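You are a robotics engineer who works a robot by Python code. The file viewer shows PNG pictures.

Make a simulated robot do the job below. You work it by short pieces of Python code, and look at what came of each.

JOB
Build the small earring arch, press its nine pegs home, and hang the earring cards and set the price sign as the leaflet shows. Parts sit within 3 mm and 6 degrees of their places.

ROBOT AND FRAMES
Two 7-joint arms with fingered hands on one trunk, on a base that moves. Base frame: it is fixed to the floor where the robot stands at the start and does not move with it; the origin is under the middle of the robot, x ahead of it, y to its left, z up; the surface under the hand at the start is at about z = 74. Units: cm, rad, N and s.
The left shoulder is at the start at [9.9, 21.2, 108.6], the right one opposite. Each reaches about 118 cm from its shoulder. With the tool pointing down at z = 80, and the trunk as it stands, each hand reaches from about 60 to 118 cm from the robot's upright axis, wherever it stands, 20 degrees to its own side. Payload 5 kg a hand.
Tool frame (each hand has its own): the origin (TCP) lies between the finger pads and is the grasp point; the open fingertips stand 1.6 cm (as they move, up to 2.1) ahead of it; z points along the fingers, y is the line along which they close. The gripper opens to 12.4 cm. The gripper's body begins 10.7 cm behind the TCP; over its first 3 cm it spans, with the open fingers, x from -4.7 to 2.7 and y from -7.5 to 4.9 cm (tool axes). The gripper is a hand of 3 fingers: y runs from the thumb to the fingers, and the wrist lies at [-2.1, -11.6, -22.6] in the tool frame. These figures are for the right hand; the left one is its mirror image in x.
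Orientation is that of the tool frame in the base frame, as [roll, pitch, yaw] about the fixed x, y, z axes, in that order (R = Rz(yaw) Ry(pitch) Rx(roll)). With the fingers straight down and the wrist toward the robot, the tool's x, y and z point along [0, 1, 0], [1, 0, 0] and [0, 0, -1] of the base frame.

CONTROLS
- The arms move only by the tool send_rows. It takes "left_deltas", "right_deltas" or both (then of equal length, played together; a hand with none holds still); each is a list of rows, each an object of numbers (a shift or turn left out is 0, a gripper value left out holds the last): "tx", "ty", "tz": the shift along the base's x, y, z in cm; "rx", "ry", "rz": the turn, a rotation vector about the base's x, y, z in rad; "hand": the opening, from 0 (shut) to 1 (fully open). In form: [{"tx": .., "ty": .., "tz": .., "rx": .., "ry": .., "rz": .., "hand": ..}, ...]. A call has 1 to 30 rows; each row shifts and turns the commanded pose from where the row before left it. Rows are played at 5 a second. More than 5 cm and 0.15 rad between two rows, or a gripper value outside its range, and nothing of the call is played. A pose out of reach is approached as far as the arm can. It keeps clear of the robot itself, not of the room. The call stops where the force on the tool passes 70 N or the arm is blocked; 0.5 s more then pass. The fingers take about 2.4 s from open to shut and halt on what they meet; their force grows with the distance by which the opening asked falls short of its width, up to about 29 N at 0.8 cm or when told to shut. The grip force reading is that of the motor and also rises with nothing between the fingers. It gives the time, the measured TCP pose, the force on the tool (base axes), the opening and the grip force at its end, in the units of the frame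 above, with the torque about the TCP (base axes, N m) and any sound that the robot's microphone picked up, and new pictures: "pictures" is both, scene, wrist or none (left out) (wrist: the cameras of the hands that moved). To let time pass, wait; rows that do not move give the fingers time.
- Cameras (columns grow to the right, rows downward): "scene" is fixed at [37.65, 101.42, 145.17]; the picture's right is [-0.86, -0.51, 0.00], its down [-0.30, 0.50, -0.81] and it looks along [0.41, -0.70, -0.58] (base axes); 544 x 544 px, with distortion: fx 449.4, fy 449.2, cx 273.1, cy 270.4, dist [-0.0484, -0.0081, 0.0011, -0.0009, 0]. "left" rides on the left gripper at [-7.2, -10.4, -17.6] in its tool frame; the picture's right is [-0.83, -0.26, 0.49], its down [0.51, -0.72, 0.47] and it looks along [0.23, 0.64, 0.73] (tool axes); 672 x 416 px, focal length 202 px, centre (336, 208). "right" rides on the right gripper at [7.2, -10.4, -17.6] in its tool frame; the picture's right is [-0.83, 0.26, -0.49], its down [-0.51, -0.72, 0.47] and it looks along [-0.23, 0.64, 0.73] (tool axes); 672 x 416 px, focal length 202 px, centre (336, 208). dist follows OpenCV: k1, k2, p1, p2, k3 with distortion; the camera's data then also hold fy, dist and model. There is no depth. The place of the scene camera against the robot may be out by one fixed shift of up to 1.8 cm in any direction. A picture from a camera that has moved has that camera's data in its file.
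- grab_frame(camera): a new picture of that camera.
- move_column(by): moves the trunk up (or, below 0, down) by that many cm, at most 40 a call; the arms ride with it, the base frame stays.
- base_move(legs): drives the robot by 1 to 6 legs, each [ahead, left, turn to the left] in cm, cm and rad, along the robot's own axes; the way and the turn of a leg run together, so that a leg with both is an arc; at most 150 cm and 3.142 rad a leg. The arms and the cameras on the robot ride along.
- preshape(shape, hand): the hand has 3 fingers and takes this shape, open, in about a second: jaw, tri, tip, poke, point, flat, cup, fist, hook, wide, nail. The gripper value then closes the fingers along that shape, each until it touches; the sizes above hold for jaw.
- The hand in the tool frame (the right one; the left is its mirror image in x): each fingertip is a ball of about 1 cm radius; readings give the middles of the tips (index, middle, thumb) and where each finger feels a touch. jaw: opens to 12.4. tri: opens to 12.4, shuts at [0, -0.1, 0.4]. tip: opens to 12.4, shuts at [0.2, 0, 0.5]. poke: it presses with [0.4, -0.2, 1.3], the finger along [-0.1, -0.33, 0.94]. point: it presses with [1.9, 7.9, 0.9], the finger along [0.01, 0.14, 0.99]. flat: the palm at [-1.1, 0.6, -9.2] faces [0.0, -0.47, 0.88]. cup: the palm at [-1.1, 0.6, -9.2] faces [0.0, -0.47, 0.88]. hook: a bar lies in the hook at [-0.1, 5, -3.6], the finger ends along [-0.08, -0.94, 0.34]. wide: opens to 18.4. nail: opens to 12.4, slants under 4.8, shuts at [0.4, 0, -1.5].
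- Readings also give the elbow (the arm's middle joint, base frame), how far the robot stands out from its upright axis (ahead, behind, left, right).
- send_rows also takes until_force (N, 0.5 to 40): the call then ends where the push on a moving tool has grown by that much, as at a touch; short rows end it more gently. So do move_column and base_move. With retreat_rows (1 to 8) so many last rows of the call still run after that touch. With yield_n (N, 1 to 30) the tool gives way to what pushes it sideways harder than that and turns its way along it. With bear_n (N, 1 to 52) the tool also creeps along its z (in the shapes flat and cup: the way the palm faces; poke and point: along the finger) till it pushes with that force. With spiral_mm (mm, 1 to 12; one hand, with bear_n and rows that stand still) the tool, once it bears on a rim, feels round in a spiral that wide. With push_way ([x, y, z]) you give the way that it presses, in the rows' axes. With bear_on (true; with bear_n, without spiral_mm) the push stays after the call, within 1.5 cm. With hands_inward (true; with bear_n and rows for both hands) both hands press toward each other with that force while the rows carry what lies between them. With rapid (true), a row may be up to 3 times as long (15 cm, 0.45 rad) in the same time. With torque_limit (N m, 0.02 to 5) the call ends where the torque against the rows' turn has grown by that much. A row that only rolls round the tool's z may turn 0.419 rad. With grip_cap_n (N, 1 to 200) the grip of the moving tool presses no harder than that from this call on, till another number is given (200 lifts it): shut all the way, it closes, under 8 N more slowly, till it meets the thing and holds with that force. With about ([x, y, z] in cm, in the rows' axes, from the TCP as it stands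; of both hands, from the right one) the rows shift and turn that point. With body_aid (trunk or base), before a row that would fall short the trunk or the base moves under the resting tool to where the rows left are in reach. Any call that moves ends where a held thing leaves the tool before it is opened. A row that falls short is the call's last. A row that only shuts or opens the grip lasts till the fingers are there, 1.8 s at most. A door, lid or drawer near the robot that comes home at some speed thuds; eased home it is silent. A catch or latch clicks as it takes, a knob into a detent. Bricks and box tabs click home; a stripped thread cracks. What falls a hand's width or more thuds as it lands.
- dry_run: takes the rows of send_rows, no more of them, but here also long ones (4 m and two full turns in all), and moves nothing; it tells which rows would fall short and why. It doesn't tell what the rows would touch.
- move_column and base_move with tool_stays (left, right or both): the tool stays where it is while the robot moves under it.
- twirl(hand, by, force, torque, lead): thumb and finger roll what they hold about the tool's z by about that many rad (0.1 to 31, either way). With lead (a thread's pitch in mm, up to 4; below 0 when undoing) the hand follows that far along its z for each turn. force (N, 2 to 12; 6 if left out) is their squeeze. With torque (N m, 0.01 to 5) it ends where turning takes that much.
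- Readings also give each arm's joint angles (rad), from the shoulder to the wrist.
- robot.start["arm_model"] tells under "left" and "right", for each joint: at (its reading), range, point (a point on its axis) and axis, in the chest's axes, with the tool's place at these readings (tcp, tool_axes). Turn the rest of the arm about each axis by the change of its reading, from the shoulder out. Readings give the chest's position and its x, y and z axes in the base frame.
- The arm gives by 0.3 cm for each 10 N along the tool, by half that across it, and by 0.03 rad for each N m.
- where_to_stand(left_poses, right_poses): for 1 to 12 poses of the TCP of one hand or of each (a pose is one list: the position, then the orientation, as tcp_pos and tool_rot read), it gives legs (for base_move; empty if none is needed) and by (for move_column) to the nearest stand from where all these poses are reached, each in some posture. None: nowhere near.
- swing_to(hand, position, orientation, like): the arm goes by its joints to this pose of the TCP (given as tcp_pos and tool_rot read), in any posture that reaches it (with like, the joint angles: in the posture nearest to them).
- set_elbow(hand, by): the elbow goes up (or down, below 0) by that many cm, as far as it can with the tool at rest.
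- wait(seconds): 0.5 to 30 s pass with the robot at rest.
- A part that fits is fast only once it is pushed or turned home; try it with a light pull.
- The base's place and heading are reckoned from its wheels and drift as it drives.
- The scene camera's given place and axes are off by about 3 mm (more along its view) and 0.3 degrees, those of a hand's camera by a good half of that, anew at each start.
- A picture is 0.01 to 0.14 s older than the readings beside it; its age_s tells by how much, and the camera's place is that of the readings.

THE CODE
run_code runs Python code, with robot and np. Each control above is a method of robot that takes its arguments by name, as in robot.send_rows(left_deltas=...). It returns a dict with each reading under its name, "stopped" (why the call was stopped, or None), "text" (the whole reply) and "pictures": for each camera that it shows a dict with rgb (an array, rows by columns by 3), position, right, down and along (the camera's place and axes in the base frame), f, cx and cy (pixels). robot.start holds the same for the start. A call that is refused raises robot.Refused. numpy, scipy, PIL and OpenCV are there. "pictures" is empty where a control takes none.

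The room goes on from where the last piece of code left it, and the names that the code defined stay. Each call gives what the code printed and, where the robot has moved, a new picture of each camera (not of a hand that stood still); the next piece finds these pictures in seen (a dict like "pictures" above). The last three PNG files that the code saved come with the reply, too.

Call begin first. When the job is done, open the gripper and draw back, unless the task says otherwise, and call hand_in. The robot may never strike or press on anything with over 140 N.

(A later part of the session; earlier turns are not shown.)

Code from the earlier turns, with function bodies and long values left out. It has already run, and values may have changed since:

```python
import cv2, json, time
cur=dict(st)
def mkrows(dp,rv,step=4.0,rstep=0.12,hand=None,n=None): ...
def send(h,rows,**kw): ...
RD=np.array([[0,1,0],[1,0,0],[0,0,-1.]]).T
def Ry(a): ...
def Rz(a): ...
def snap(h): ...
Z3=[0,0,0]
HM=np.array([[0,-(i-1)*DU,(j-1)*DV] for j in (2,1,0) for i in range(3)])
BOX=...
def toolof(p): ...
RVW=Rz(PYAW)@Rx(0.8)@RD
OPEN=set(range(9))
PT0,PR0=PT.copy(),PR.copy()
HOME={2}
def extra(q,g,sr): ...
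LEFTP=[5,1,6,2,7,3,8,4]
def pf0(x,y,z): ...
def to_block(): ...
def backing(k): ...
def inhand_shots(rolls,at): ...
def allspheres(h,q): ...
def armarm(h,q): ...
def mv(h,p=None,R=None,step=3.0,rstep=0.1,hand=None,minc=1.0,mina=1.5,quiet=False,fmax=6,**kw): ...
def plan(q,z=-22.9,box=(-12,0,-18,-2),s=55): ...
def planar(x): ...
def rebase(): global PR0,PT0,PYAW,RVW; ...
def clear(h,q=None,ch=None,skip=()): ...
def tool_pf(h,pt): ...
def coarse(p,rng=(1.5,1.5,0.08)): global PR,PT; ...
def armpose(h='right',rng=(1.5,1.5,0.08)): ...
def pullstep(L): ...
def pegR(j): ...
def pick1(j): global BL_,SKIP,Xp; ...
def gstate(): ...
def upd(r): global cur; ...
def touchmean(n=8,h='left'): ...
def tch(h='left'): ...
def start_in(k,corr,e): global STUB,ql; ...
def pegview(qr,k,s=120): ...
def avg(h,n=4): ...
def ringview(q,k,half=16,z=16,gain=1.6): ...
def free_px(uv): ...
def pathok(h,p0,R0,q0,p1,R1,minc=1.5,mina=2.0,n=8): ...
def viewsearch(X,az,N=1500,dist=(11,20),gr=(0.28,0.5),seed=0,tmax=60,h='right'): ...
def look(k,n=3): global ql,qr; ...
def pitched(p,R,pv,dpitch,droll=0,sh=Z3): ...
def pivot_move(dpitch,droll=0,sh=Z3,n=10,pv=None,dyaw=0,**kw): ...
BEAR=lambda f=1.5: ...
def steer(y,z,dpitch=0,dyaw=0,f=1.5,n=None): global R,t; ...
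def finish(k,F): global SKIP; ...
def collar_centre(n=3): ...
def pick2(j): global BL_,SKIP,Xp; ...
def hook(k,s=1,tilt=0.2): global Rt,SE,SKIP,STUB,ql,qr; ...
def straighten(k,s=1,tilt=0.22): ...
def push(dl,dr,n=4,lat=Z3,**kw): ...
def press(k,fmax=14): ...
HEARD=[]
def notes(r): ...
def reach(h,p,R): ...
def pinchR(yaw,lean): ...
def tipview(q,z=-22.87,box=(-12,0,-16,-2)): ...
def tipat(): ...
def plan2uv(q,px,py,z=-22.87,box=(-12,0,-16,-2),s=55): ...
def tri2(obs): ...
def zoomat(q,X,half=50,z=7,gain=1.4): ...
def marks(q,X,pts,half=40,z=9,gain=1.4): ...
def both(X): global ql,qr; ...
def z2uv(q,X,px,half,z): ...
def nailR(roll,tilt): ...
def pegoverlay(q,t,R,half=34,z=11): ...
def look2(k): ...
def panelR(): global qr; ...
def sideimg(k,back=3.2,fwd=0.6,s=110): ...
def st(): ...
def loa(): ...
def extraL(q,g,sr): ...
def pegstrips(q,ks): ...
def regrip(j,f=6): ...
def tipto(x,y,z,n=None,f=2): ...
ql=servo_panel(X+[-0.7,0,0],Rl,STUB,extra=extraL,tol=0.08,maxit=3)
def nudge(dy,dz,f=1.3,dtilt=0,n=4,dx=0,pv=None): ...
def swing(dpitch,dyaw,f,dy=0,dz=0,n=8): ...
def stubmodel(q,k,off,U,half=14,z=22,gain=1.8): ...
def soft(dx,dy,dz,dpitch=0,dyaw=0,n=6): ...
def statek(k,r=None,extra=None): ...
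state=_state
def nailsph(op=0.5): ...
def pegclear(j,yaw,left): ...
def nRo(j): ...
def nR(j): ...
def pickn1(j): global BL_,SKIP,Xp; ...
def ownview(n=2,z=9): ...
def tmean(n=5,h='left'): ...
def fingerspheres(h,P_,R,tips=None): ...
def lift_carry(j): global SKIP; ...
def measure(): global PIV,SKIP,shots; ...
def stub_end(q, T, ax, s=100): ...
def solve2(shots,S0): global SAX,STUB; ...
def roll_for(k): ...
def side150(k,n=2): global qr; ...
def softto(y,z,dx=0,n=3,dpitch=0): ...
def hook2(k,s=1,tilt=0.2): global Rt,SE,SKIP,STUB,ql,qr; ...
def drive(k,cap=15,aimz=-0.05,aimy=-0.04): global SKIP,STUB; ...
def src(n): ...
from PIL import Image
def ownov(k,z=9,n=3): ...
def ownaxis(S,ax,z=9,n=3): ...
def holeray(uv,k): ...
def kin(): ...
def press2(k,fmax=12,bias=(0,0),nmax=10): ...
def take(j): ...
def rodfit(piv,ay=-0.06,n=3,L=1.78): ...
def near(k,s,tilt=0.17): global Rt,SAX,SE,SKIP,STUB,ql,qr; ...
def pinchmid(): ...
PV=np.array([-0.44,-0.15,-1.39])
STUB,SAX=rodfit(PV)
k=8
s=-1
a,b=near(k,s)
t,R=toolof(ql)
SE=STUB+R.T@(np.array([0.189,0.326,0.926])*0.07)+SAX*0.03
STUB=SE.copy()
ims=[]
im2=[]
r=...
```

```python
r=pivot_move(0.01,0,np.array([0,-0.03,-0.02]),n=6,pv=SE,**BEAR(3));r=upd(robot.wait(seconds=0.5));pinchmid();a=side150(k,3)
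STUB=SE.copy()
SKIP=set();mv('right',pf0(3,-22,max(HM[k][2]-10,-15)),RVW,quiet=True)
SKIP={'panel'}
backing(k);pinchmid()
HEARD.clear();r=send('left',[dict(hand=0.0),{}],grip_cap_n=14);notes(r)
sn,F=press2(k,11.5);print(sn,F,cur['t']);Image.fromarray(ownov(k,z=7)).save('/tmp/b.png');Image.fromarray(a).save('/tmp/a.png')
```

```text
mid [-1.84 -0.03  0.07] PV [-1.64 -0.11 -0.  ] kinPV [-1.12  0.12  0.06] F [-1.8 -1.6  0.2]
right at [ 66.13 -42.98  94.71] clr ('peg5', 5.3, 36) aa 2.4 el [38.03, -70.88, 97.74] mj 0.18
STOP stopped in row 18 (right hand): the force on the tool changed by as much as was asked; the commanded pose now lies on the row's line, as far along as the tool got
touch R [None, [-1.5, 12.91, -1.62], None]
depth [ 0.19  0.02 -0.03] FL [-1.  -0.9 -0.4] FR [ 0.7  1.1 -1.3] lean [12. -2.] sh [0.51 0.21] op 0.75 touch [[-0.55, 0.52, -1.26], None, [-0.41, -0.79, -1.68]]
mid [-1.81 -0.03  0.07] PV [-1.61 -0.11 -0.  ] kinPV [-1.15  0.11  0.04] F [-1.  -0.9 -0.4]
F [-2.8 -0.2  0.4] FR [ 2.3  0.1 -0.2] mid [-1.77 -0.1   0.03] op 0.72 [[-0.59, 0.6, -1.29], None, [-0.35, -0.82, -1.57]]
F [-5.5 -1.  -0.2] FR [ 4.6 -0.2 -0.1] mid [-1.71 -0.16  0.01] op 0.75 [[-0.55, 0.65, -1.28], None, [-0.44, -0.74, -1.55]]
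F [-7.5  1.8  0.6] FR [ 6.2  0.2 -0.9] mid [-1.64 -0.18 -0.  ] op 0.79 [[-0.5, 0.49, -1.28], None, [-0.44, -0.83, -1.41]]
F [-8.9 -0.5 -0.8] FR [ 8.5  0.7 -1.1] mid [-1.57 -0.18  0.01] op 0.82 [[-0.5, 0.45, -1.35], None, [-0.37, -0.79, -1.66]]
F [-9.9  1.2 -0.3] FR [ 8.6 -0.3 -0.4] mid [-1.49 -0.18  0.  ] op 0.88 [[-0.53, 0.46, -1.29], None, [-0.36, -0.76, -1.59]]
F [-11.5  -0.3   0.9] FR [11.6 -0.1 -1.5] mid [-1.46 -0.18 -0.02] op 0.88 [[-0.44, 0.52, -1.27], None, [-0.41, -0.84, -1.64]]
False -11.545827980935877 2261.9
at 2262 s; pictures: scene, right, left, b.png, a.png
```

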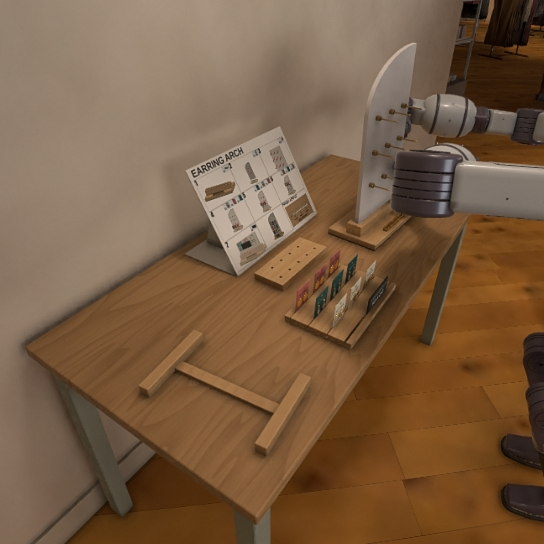

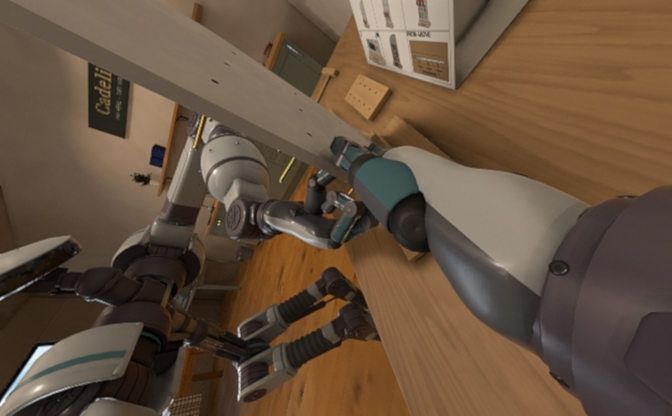

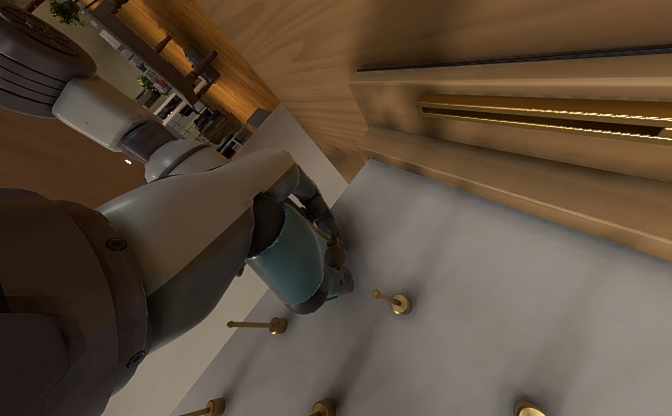

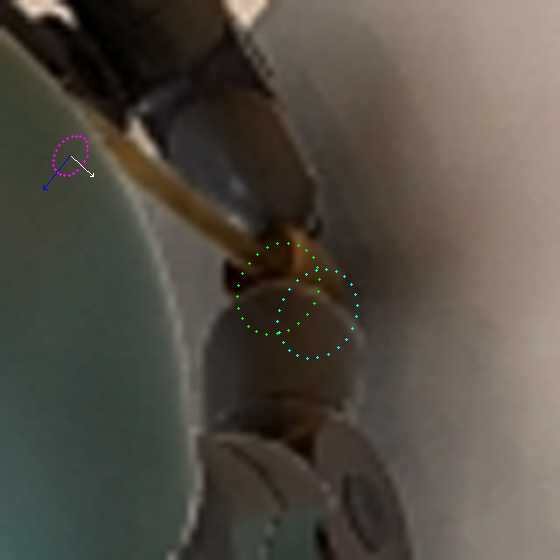

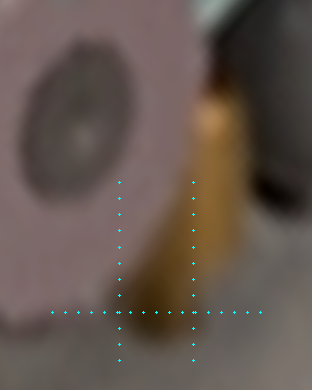

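```python
ims=[]
for i in range(2):
    r=push(0,0,n=4,lat=[0,0.03,0.09]);notes(r);r=upd(robot.wait(seconds=0.5));notes(r);pinchmid();F=(np.array(r['left_mean force'])@PR0);print(F.round(1));ims.append(ownov(k,z=6))
    if HEARD: break
print(HEARD);Image.fromarray(np.hstack(ims)).save('/tmp/b.png')
```

```text
mid [-1.46 -0.18 -0.  ] PV [-1.21 -0.19 -0.02] kinPV [-0.75 -0.01 -0.02] F [-11.3  -0.7  -0.5]
[-11.5  -0.5  -0.6]
mid [-1.43 -0.17  0.04] PV [-1.18 -0.19  0.02] kinPV [-0.71  0.01  0.02] F [-11.5  -2.8  -3.2]
[-12.7  -2.3  -2.7]
[]
at 2265 s; pictures: scene, b.png
```

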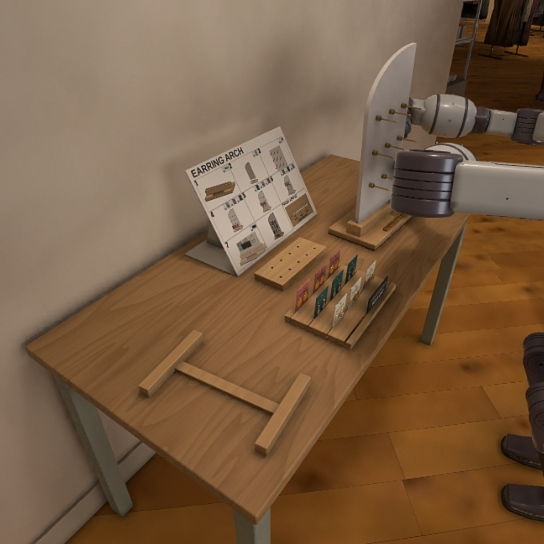

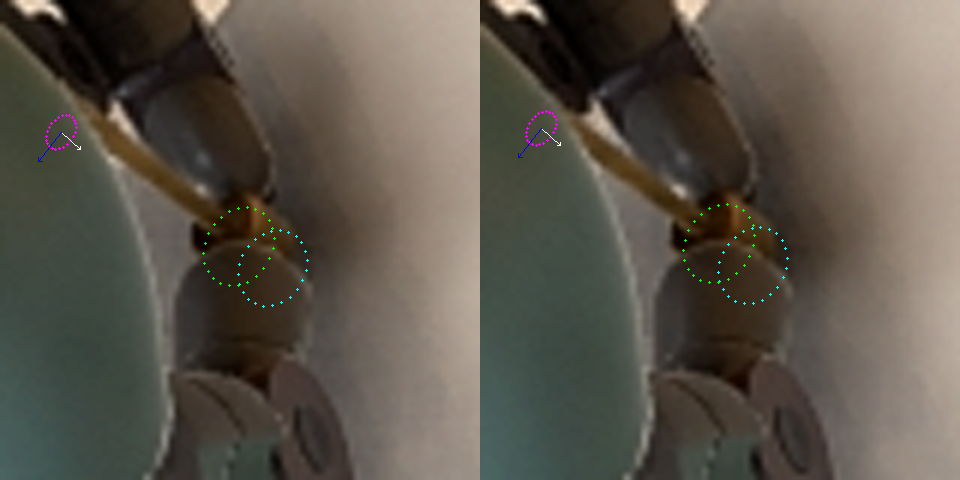

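```python
r=send('left',[dict(hand=0.0),{}],grip_cap_n=17);notes(r)
sn,F=press2(k,14.5,bias=(-0.3,-0.8),nmax=4);print(sn,F,cur['t'],HEARD);Image.fromarray(ownov(k,z=7)).save('/tmp/b.png')
```

```text
F [-11.2  -0.9  -1.2] FR [11.7  0.5 -1.1] mid [-1.4  -0.15  0.05] op 0.88 [[-0.52, 0.48, -1.23], None, [-0.33, -0.81, -1.66]]
F [-14.2   0.   -0.6] FR [13.7  1.  -1.4] mid [-1.4  -0.15  0.01] op 0.91 [[-0.49, 0.45, -1.26], None, [-0.37, -0.81, -1.61]]
F [-15.4  -0.4  -0.6] FR [15.7  0.4 -0.7] mid [-1.35 -0.16  0.01] op 0.94 [[-0.6, 0.52, -1.31], None, [-0.35, -0.7, -1.58]]
False -15.375911356915399 2271.9 []
at 2272 s; pictures: scene, b.png
```

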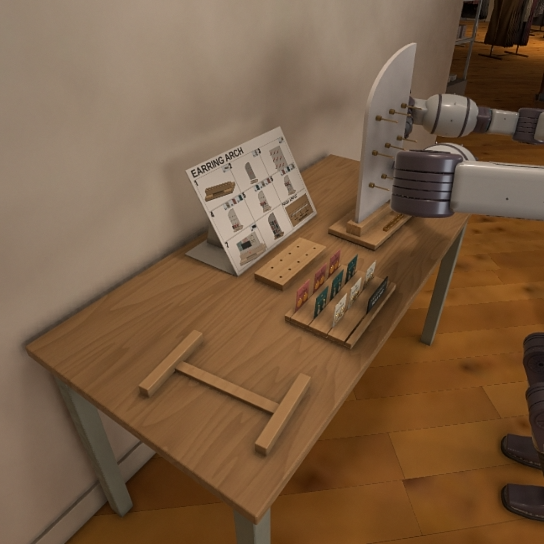

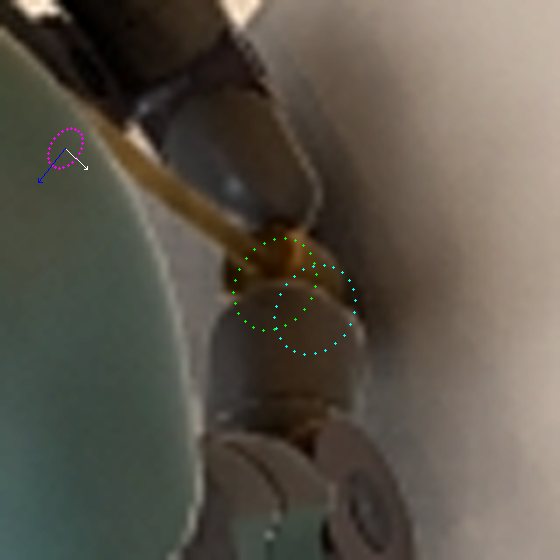

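```python
r=push(-0.062*10,-0.095*10,n=8);notes(r);r=upd(robot.wait(seconds=0.5));notes(r);pinchmid();print((np.array(r['left_mean force'])@PR0).round(1));ims=[ownov(k,z=6)]
for i in range(2):
    r=push(0,0,n=4,lat=[0,0.03,0.08]);notes(r);r=upd(robot.wait(seconds=0.5));notes(r);pinchmid();F=(np.array(r['left_mean force'])@PR0);print(F.round(1));ims.append(ownov(k,z=6))
    if HEARD or F[2]<-2.2: break
print(HEARD);Image.fromarray(np.hstack(ims)).save('/tmp/b.png')
```

```text
mid [-1.36 -0.14  0.03] PV [-1.13 -0.2   0.03] kinPV [-0.65  0.21  0.15] F [-5.4 -0.6 -1.3]
[-6.6 -0.6 -1.7]
mid [-1.31 -0.12  0.03] PV [-1.13 -0.18  0.03] kinPV [-0.62  0.25  0.16] F [-5.8 -2.3 -1.8]
[-4.7 -2.5 -2.2]
[]
at 2276 s; pictures: scene, right, b.png
```

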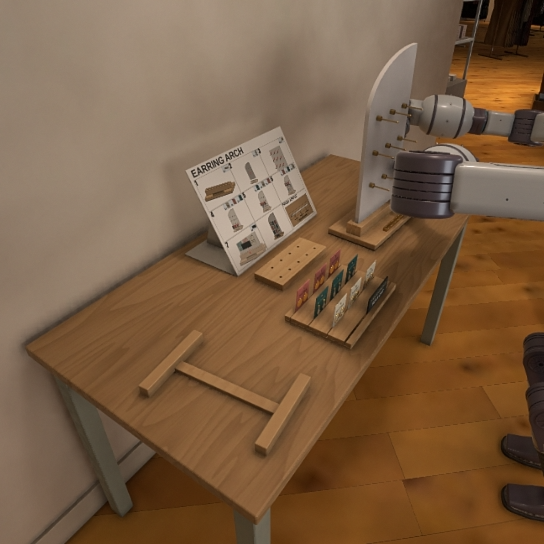

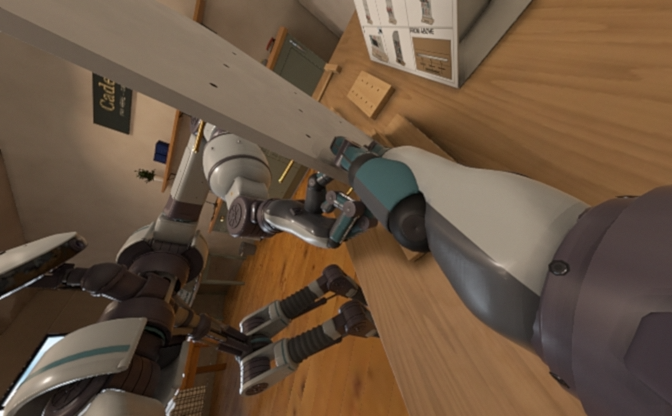

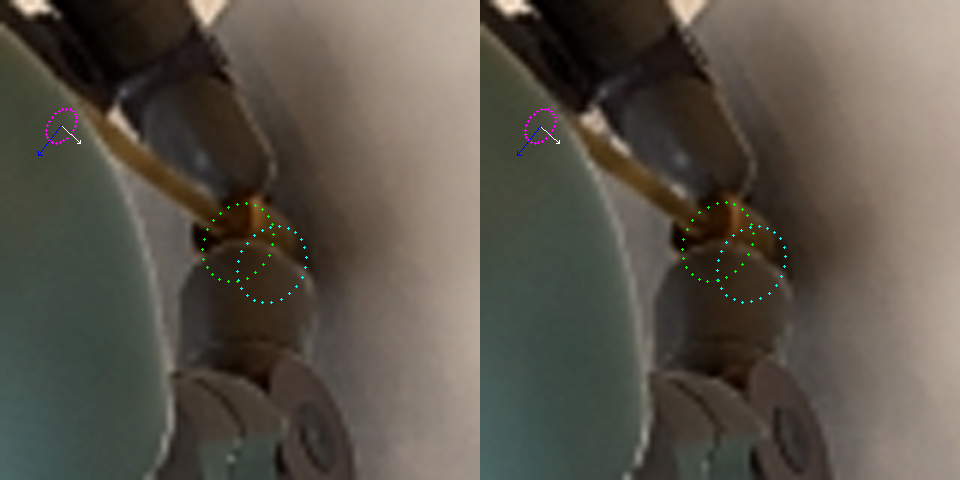

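```python
r=push(-0.22,-0.3,n=5,lat=[0,-0.08,-0.12]);notes(r);r=upd(robot.wait(seconds=0.5));pinchmid();print((np.array(r['left_mean force'])@PR0).round(1),(np.array(r['right_mean force'])@PR0).round(1))
r=send('left',[dict(hand=0.16),{},{}]);notes(r);r=upd(robot.wait(seconds=0.5));pinchmid();ims=[ownov(k,z=7)]
r=push(-1.1,0,n=6);notes(r);r=upd(robot.wait(seconds=0.5));pinchmid();ims.append(ownov(k,z=7))
print(HEARD);Image.fromarray(np.hstack(ims)).save('/tmp/b.png')
```

```text
mid [-1.3  -0.14  0.06] PV [-1.12 -0.19  0.06] kinPV [-0.91  0.02  0.15] F [-1.8 -0.1 -2.8]
[-2.7 -0.1 -3.3] [ 2.2 -0.2 -0.2]
mid [-1.15 -0.31  0.22] PV [-0.95 -0.2   0.18] kinPV [-0.76  0.07  0.33] F [-0.4 -0.7 -0.3]
mid [-2.08 -0.42  0.11] PV [-1.88 -0.24  0.13] kinPV [-1.76  0.03  0.21] F [ 0.4 -0.4 -0.4]
[]
at 2282 s; pictures: scene, left, b.png
```

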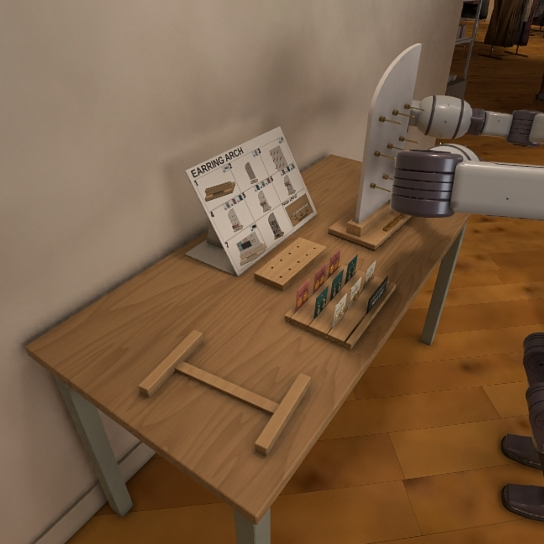

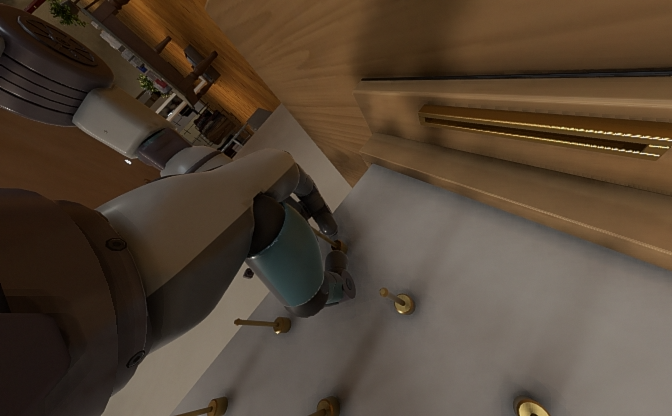

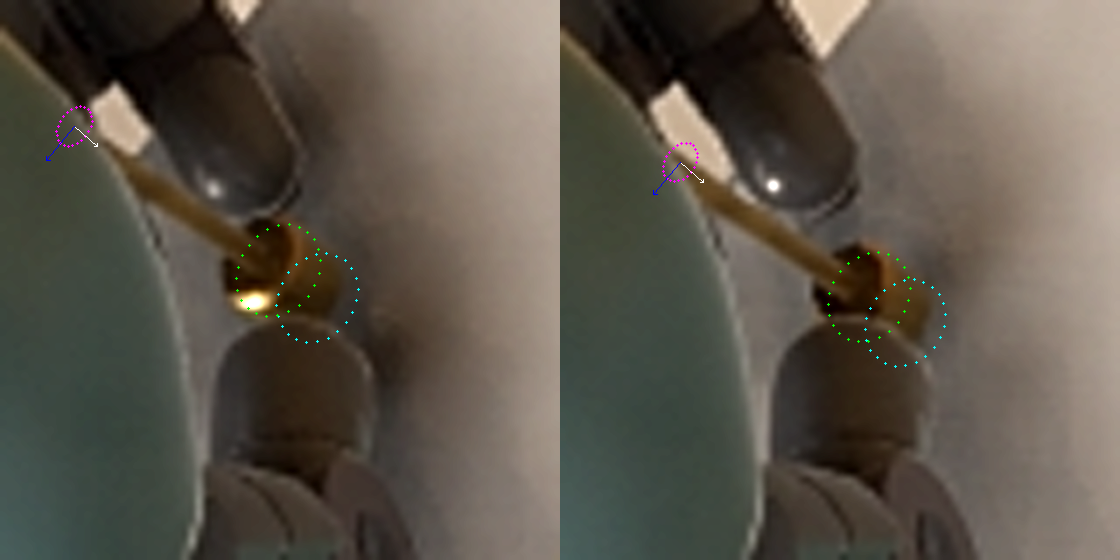

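```python
r=push(-0.7,0,n=5,lat=[0,0.24,-0.1]);notes(r);r=upd(robot.wait(seconds=0.5));pinchmid()
r=send('left',[dict(hand=0.0),{},{},{},{}],grip_cap_n=5);notes(r);r=upd(robot.wait(seconds=0.5));pinchmid();print(tch(),cur['left_opening']);ims=[ownov(k,z=6)]
r=send('left',mkrows(PR0[:,0]*1.8,Z3,n=20),until_force=2.0);notes(r);r=upd(robot.wait(seconds=0.5));pinchmid();print((np.array(r['right_mean force'])@PR0).round(1),cur.get('right_touch'))
ims.append(ownov(k,z=6))
print(HEARD);Image.fromarray(np.hstack(ims)).save('/tmp/b.png')
```

```text
mid [-2.82 -0.15  0.02] PV [-2.62  0.03  0.04] kinPV [-2.63  0.26  0.05] F [-0.6  0.5 -0.9]
mid [-2.82 -0.04  0.02] PV [-2.6   0.02  0.03] kinPV [-2.62  0.25  0.05] F [ 0.9 -0.5  0.1]
[[-0.39, 0.16, -1.37], None, [-0.29, -0.23, -1.66]] 0.01
STOP stopped in row 7 (left hand): the force on the tool changed by as much as was asked; the commanded pose now lies on the row's line, as far along as the tool got
mid [-2.78  0.02 -0.07] PV [-2.57  0.08 -0.05] kinPV [-2.24  0.35  0.1 ] F [-1.6  0.  -0.2]
[ 0.3 -0.  -0.2] [None, [-1.47, 12.79, -1.44], None]
[]
at 2289 s; pictures: scene, left, b.png
```

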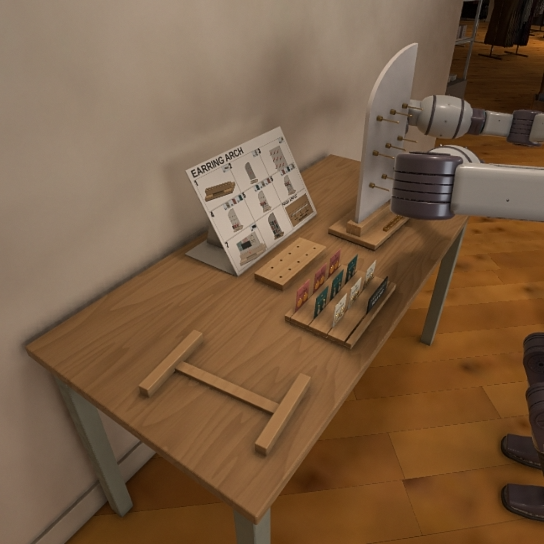

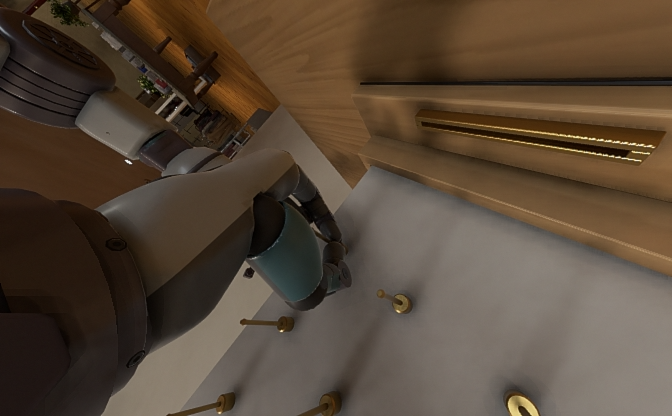

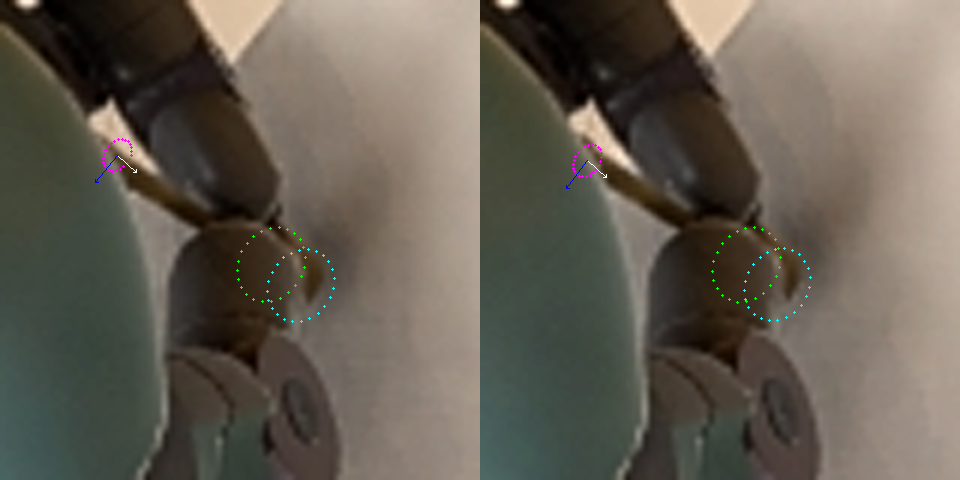

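```python
sn,F=press2(k,14.5,nmax=12);print(sn,F,cur['t'],HEARD);Image.fromarray(ownov(k,z=7)).save('/tmp/b.png')
```

```text
F [-2.  -0.3  0.2] FR [1.4 0.  0.3] mid [-2.75 -0.01 -0.08] op 0.07 [[-0.35, 0.11, -1.14], None, [-0.39, -0.2, -1.73]]
F [-4.  -0.4  0.4] FR [ 3.9 -0.9  0.1] mid [-2.7  -0.04 -0.1 ] op 0.07 [[-0.25, 0.04, -1.36], None, [-0.29, -0.24, -1.7]]
F [-6.7 -1.2 -0. ] FR [ 6.3  0.8 -1.1] mid [-2.62 -0.03 -0.13] op 0.16 [[-0.45, 0.19, -1.17], None, [-0.29, -0.19, -1.62]]
F [-9.   0.4  0. ] FR [ 8.8  0.2 -0.7] mid [-2.57 -0.14 -0.12] op 0.17 [[-0.46, 0.08, -1.11], None, [-0.23, -0.35, -1.53]]
F [-10.5  -0.1  -0.2] FR [ 9.8  1.1 -0.4] mid [-2.68 -0.12 -0.12] op 0.2 [[-0.46, 0.15, -1.06], None, [-0.14, -0.28, -1.44]]
  ! heard: snap
F [-9.4  0.8  0.5] FR [10.  -0.2 -0.1] mid [-2.29 -0.08 -0.08] op 0.24 [[-0.48, 0.1, -1.06], None, [-0.21, -0.32, -1.33]]
True -9.41365133858383 2300.0 ['heard: snap']
at 2300 s; pictures: scene, right, left, b.png
```

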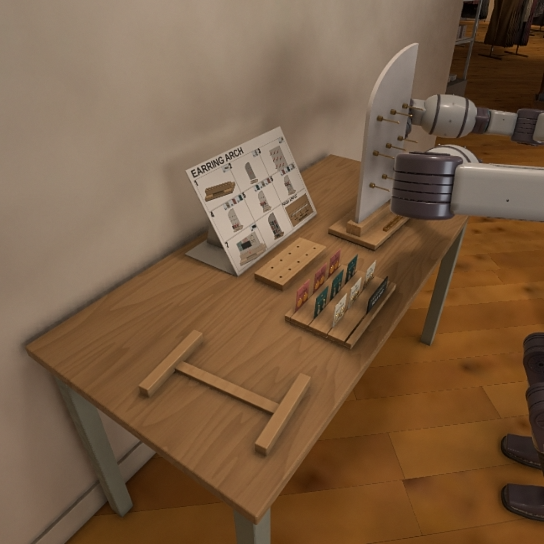

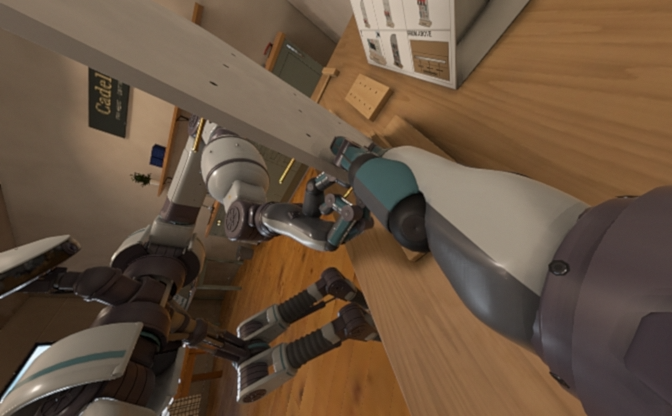

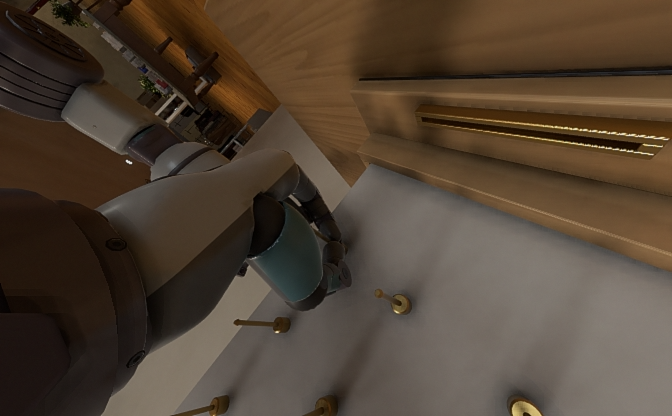

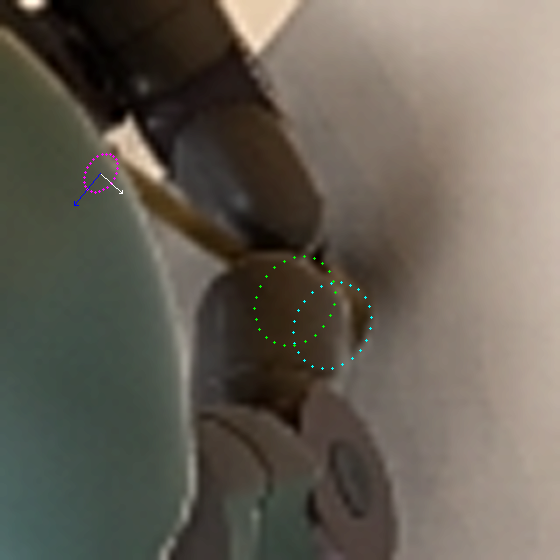

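```python
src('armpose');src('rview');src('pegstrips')
try:
    im=finish(8,F);Image.fromarray(im[:,720:]).save('/tmp/a.png')
except Exception as e: print('ERR',e)
print(HOME,OPEN,LEFTP,cur['t'],cur['left_elbow'])
```

```text
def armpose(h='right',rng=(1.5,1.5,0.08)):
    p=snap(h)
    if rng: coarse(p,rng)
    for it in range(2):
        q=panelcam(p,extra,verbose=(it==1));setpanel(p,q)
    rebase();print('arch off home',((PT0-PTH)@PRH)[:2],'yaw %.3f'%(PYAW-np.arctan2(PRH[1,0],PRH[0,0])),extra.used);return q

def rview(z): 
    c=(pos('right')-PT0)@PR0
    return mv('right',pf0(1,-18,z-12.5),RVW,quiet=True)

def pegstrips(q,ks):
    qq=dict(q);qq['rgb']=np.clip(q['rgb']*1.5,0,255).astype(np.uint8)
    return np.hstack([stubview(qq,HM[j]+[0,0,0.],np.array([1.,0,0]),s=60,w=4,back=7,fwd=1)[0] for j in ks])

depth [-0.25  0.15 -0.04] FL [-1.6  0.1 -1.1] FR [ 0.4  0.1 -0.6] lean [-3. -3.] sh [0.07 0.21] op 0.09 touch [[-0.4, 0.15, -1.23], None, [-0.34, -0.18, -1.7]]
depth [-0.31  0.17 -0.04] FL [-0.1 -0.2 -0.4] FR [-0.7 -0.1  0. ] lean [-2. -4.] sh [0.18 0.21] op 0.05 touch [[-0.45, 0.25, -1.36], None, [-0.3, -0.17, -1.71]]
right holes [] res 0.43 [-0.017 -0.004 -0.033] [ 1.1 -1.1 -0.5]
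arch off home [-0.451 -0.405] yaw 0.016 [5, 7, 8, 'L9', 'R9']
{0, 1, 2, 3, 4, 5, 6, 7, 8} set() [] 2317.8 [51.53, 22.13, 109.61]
at 2318 s; pictures: scene, right, left, a.png
```

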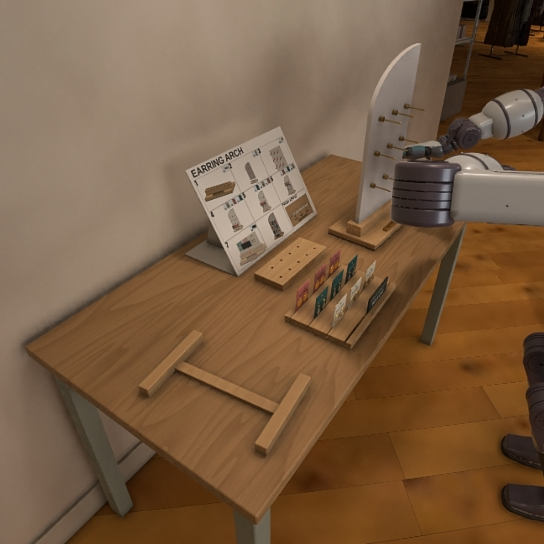

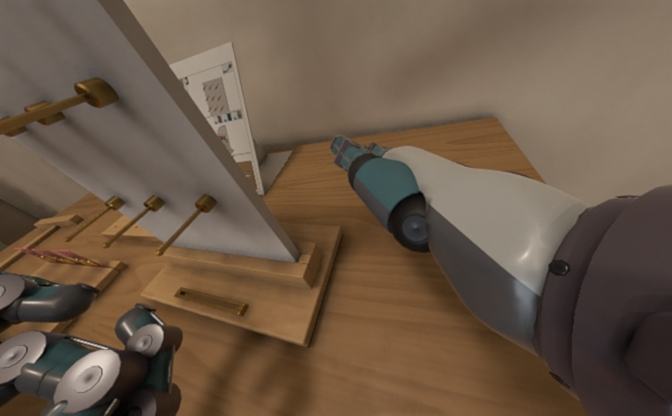

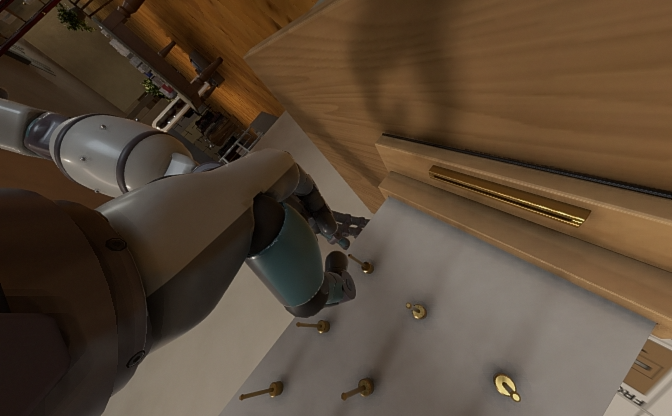

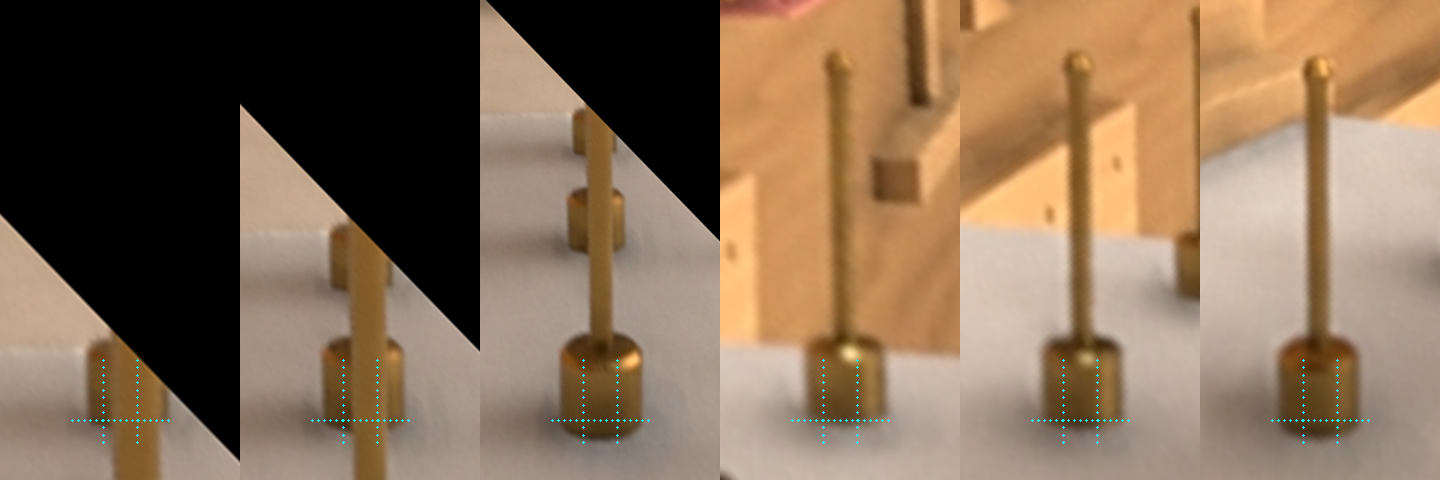

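```python
SKIP=set();to_block();print(cur['left_elbow'],BOX['cards'],BOX.keys())
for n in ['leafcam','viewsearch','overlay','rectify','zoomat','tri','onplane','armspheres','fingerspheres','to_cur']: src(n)
```

```text
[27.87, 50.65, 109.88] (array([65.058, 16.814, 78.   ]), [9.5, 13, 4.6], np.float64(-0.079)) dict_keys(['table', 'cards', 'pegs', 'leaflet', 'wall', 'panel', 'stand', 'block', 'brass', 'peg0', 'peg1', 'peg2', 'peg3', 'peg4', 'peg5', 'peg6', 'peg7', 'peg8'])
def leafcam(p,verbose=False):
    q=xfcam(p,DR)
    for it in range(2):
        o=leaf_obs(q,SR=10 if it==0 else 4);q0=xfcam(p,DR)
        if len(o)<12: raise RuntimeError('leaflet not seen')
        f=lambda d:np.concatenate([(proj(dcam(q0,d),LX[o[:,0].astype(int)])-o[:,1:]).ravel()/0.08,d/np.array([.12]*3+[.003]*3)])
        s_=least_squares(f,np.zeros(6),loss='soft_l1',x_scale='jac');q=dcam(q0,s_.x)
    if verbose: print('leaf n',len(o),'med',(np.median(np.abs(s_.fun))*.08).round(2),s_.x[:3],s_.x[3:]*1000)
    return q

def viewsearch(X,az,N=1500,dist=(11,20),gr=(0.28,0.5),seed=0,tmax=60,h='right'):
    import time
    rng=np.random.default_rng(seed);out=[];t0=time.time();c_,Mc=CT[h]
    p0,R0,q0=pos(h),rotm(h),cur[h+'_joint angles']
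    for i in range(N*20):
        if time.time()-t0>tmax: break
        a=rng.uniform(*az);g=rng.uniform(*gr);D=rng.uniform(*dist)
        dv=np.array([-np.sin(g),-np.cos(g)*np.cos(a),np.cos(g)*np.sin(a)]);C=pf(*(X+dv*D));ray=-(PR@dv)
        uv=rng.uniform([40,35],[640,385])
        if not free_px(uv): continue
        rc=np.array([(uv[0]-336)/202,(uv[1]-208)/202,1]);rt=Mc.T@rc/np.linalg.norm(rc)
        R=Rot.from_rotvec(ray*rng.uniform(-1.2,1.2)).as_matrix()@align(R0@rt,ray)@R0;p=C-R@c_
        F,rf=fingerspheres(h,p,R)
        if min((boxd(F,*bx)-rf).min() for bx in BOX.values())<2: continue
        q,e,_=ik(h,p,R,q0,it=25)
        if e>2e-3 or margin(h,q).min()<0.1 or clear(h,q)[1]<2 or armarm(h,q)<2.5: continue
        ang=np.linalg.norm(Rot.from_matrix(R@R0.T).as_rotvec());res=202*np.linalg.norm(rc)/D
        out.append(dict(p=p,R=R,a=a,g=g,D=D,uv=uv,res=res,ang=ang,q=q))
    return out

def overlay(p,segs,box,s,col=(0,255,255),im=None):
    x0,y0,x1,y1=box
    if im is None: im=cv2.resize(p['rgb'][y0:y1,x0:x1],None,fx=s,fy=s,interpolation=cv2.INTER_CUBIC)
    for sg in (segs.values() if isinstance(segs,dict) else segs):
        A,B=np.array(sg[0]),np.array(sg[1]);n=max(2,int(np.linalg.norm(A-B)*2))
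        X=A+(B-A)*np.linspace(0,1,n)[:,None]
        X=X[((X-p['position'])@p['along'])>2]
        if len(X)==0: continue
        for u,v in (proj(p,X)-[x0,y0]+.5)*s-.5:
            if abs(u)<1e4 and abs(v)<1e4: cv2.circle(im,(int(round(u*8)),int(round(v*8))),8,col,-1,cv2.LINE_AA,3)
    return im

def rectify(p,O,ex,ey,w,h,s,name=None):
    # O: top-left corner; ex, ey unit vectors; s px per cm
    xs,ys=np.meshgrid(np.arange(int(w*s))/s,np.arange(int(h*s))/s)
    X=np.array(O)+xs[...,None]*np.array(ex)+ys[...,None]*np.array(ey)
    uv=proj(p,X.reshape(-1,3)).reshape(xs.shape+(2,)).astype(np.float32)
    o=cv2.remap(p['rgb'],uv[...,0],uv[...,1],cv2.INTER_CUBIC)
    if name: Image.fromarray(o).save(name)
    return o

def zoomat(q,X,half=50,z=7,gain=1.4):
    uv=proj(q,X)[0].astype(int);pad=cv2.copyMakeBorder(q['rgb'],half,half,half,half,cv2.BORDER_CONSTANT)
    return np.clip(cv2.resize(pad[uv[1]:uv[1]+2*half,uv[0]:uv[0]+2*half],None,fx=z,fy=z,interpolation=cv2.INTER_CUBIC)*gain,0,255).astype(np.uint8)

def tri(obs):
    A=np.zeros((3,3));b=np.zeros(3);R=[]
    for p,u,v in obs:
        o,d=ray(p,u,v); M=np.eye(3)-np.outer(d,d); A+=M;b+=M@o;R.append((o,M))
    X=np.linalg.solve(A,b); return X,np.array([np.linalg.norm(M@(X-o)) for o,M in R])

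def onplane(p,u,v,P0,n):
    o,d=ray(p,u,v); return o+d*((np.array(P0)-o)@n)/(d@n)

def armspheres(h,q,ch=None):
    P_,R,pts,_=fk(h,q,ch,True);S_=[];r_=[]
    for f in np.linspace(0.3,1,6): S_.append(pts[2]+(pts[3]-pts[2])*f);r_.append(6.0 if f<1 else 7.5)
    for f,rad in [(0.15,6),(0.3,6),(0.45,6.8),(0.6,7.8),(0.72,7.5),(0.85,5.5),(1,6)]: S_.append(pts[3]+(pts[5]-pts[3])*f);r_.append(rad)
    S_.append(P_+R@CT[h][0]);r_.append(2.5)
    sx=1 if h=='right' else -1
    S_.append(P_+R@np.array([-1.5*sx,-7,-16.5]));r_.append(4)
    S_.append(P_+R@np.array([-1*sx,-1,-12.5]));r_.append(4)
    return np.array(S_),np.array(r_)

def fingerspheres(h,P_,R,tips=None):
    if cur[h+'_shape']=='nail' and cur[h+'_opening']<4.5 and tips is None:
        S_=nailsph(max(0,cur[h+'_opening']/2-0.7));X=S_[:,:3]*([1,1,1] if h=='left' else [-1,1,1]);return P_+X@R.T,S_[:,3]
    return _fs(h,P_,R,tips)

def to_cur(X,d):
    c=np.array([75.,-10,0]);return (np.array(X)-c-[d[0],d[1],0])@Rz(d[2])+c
at 2326 s; pictures: scene, left
```

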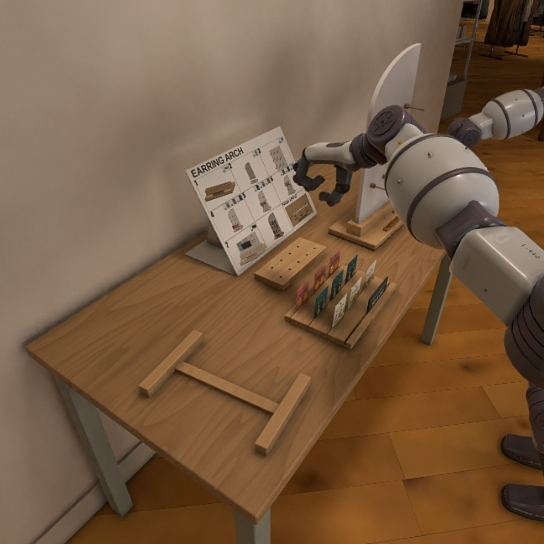

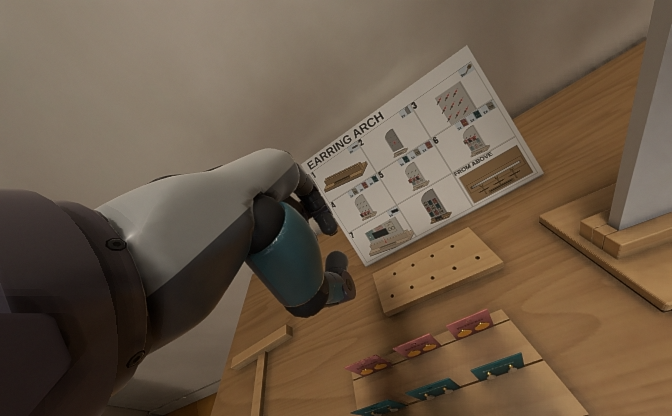

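```python
CV=[]
cands=[([70,22,92],Rz(-0.1)@Ry(-0.15)@RD),([65,25,90],Rz(-0.2)@Ry(-0.5)@RD),([66,12,91],Rz(0.25)@Ry(-0.35)@RD),([68,30,90],Rz(-0.6)@Ry(-0.3)@RD)]
for p_,R_ in cands: print(reach('left',np.array(p_,float),R_))
mv('left',*cands[0]);p=snap('left');p.update(rgb=avg('left',4)['rgb']);CV.append(p);Image.fromarray(cv2.resize(np.clip(p['rgb']*1.4,0,255).astype(np.uint8),None,fx=2,fy=2,interpolation=cv2.INTER_CUBIC)).save('/tmp/a.png')
```

```text
('e 0.0000', array([1.  , 1.39, 1.23, 0.43, 1.87, 0.97, 2.21]), ('cards', 9.6, 31), array([ 21.,  53., 109.]), 'aa 60.8', 'every row is in reach')
('e 0.0000', array([1.24, 1.13, 1.25, 0.26, 2.36, 1.45, 1.96]), ('cards', 6.0, 35), array([  8.,  56., 110.]), 'aa 66.6', 'every row is in reach')
('e 0.0000', array([1.08, 1.39, 1.18, 0.16, 2.42, 0.48, 1.55]), ('cards', 7.8, 35), array([ 29.,  50., 105.]), 'aa 45.8', 'every row is in reach')
('e 0.0000', array([1.06, 1.21, 1.19, 0.61, 1.07, 1.39, 2.65]), ('cards', 7.3, 31), array([ 12.,  56., 110.]), 'aa 70.7', 'every row is in reach')
left at [70.09 22.1  91.98] clr ('cards', 9.6, 31) aa 60.7 el [21.33, 53.3, 109.35] mj 0.43
at 2328 s; pictures: scene, left, a.png
```

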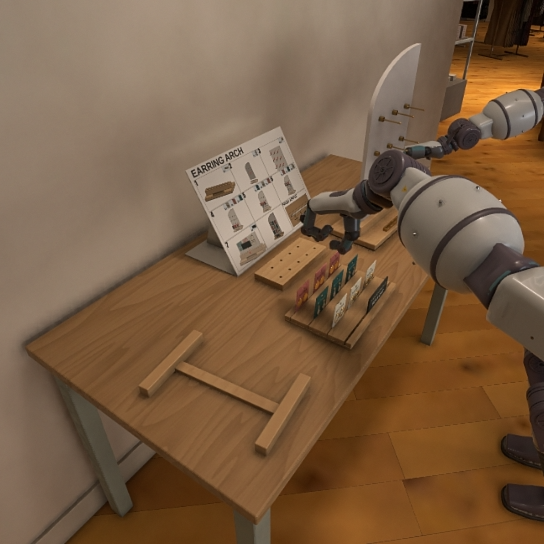

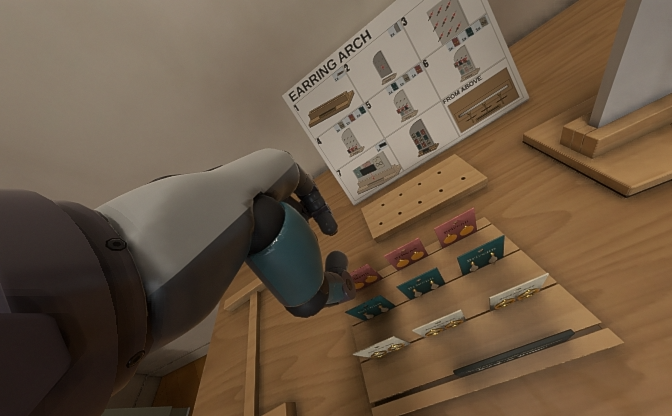

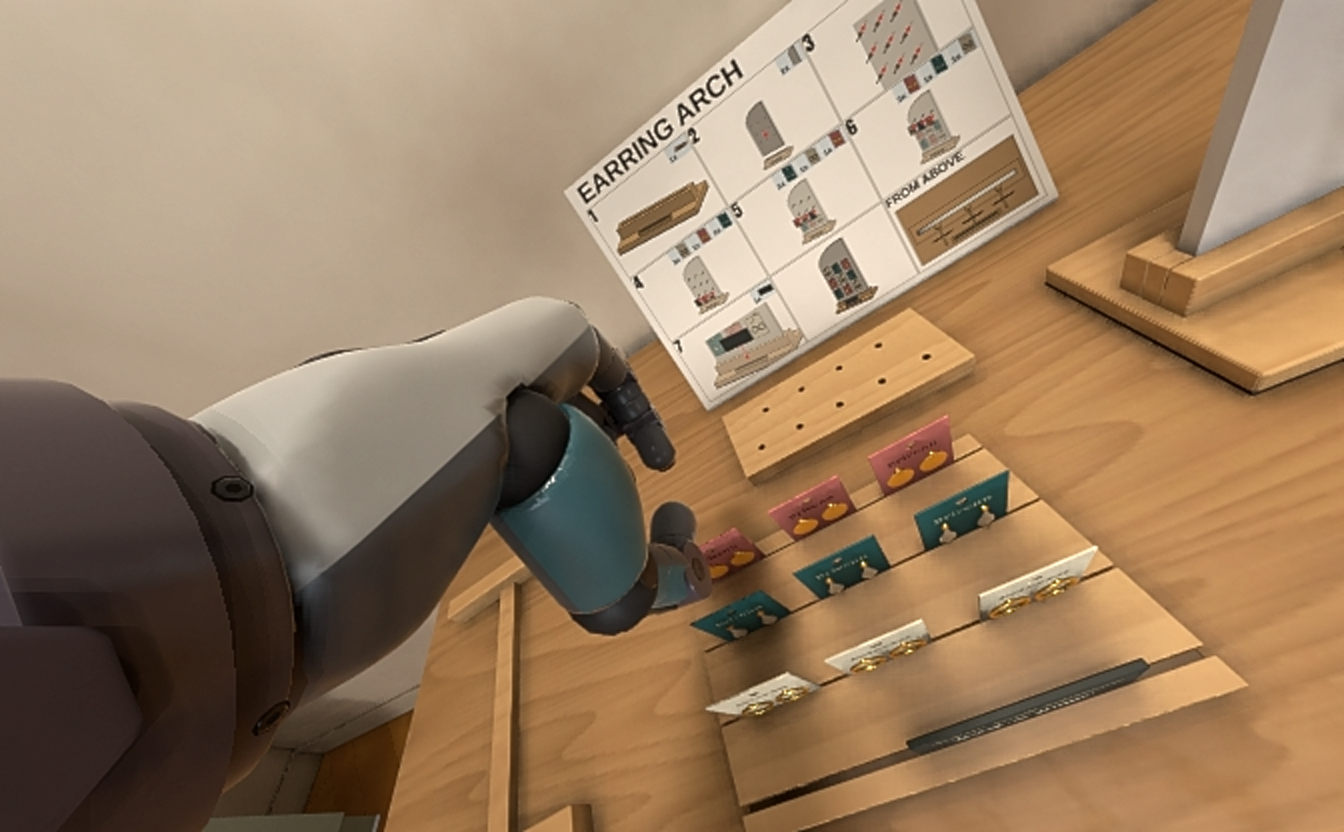

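```python
def shot(h='left',n=5):
    p=snap(h);p['rgb']=avg(h,n)['rgb'];return p
def big(p,box=None,z=3,g=1.4):
    x0,y0,x1,y1=box or (0,0,672,416)
    return cv2.resize(np.clip(p['rgb'][y0:y1,x0:x1]*g,0,255).astype(np.uint8),None,fx=z,fy=z,interpolation=cv2.INTER_CUBIC)
for i,c in enumerate([([64,27,88.5],Rz(-0.1)@Ry(-0.6)@RD),([68,30,88],Rz(-0.55)@Ry(-0.3)@RD)]):
    mv('left',*c);p=shot();CV.append(p);Image.fromarray(big(p,(300,150,672,416),4)).save('/tmp/%s.png'%'ab'[i])
```

```text
left at [64.14 26.82 88.57] clr ('cards', 4.0, 35) aa 67.1 el [6.44, 55.84, 109.29] mj 0.23
left at [68.02 30.05 87.96] clr ('cards', 5.5, 31) aa 70.6 el [12.33, 55.43, 110.64] mj 0.6
at 2332 s; pictures: scene, left, a.png, b.png
```

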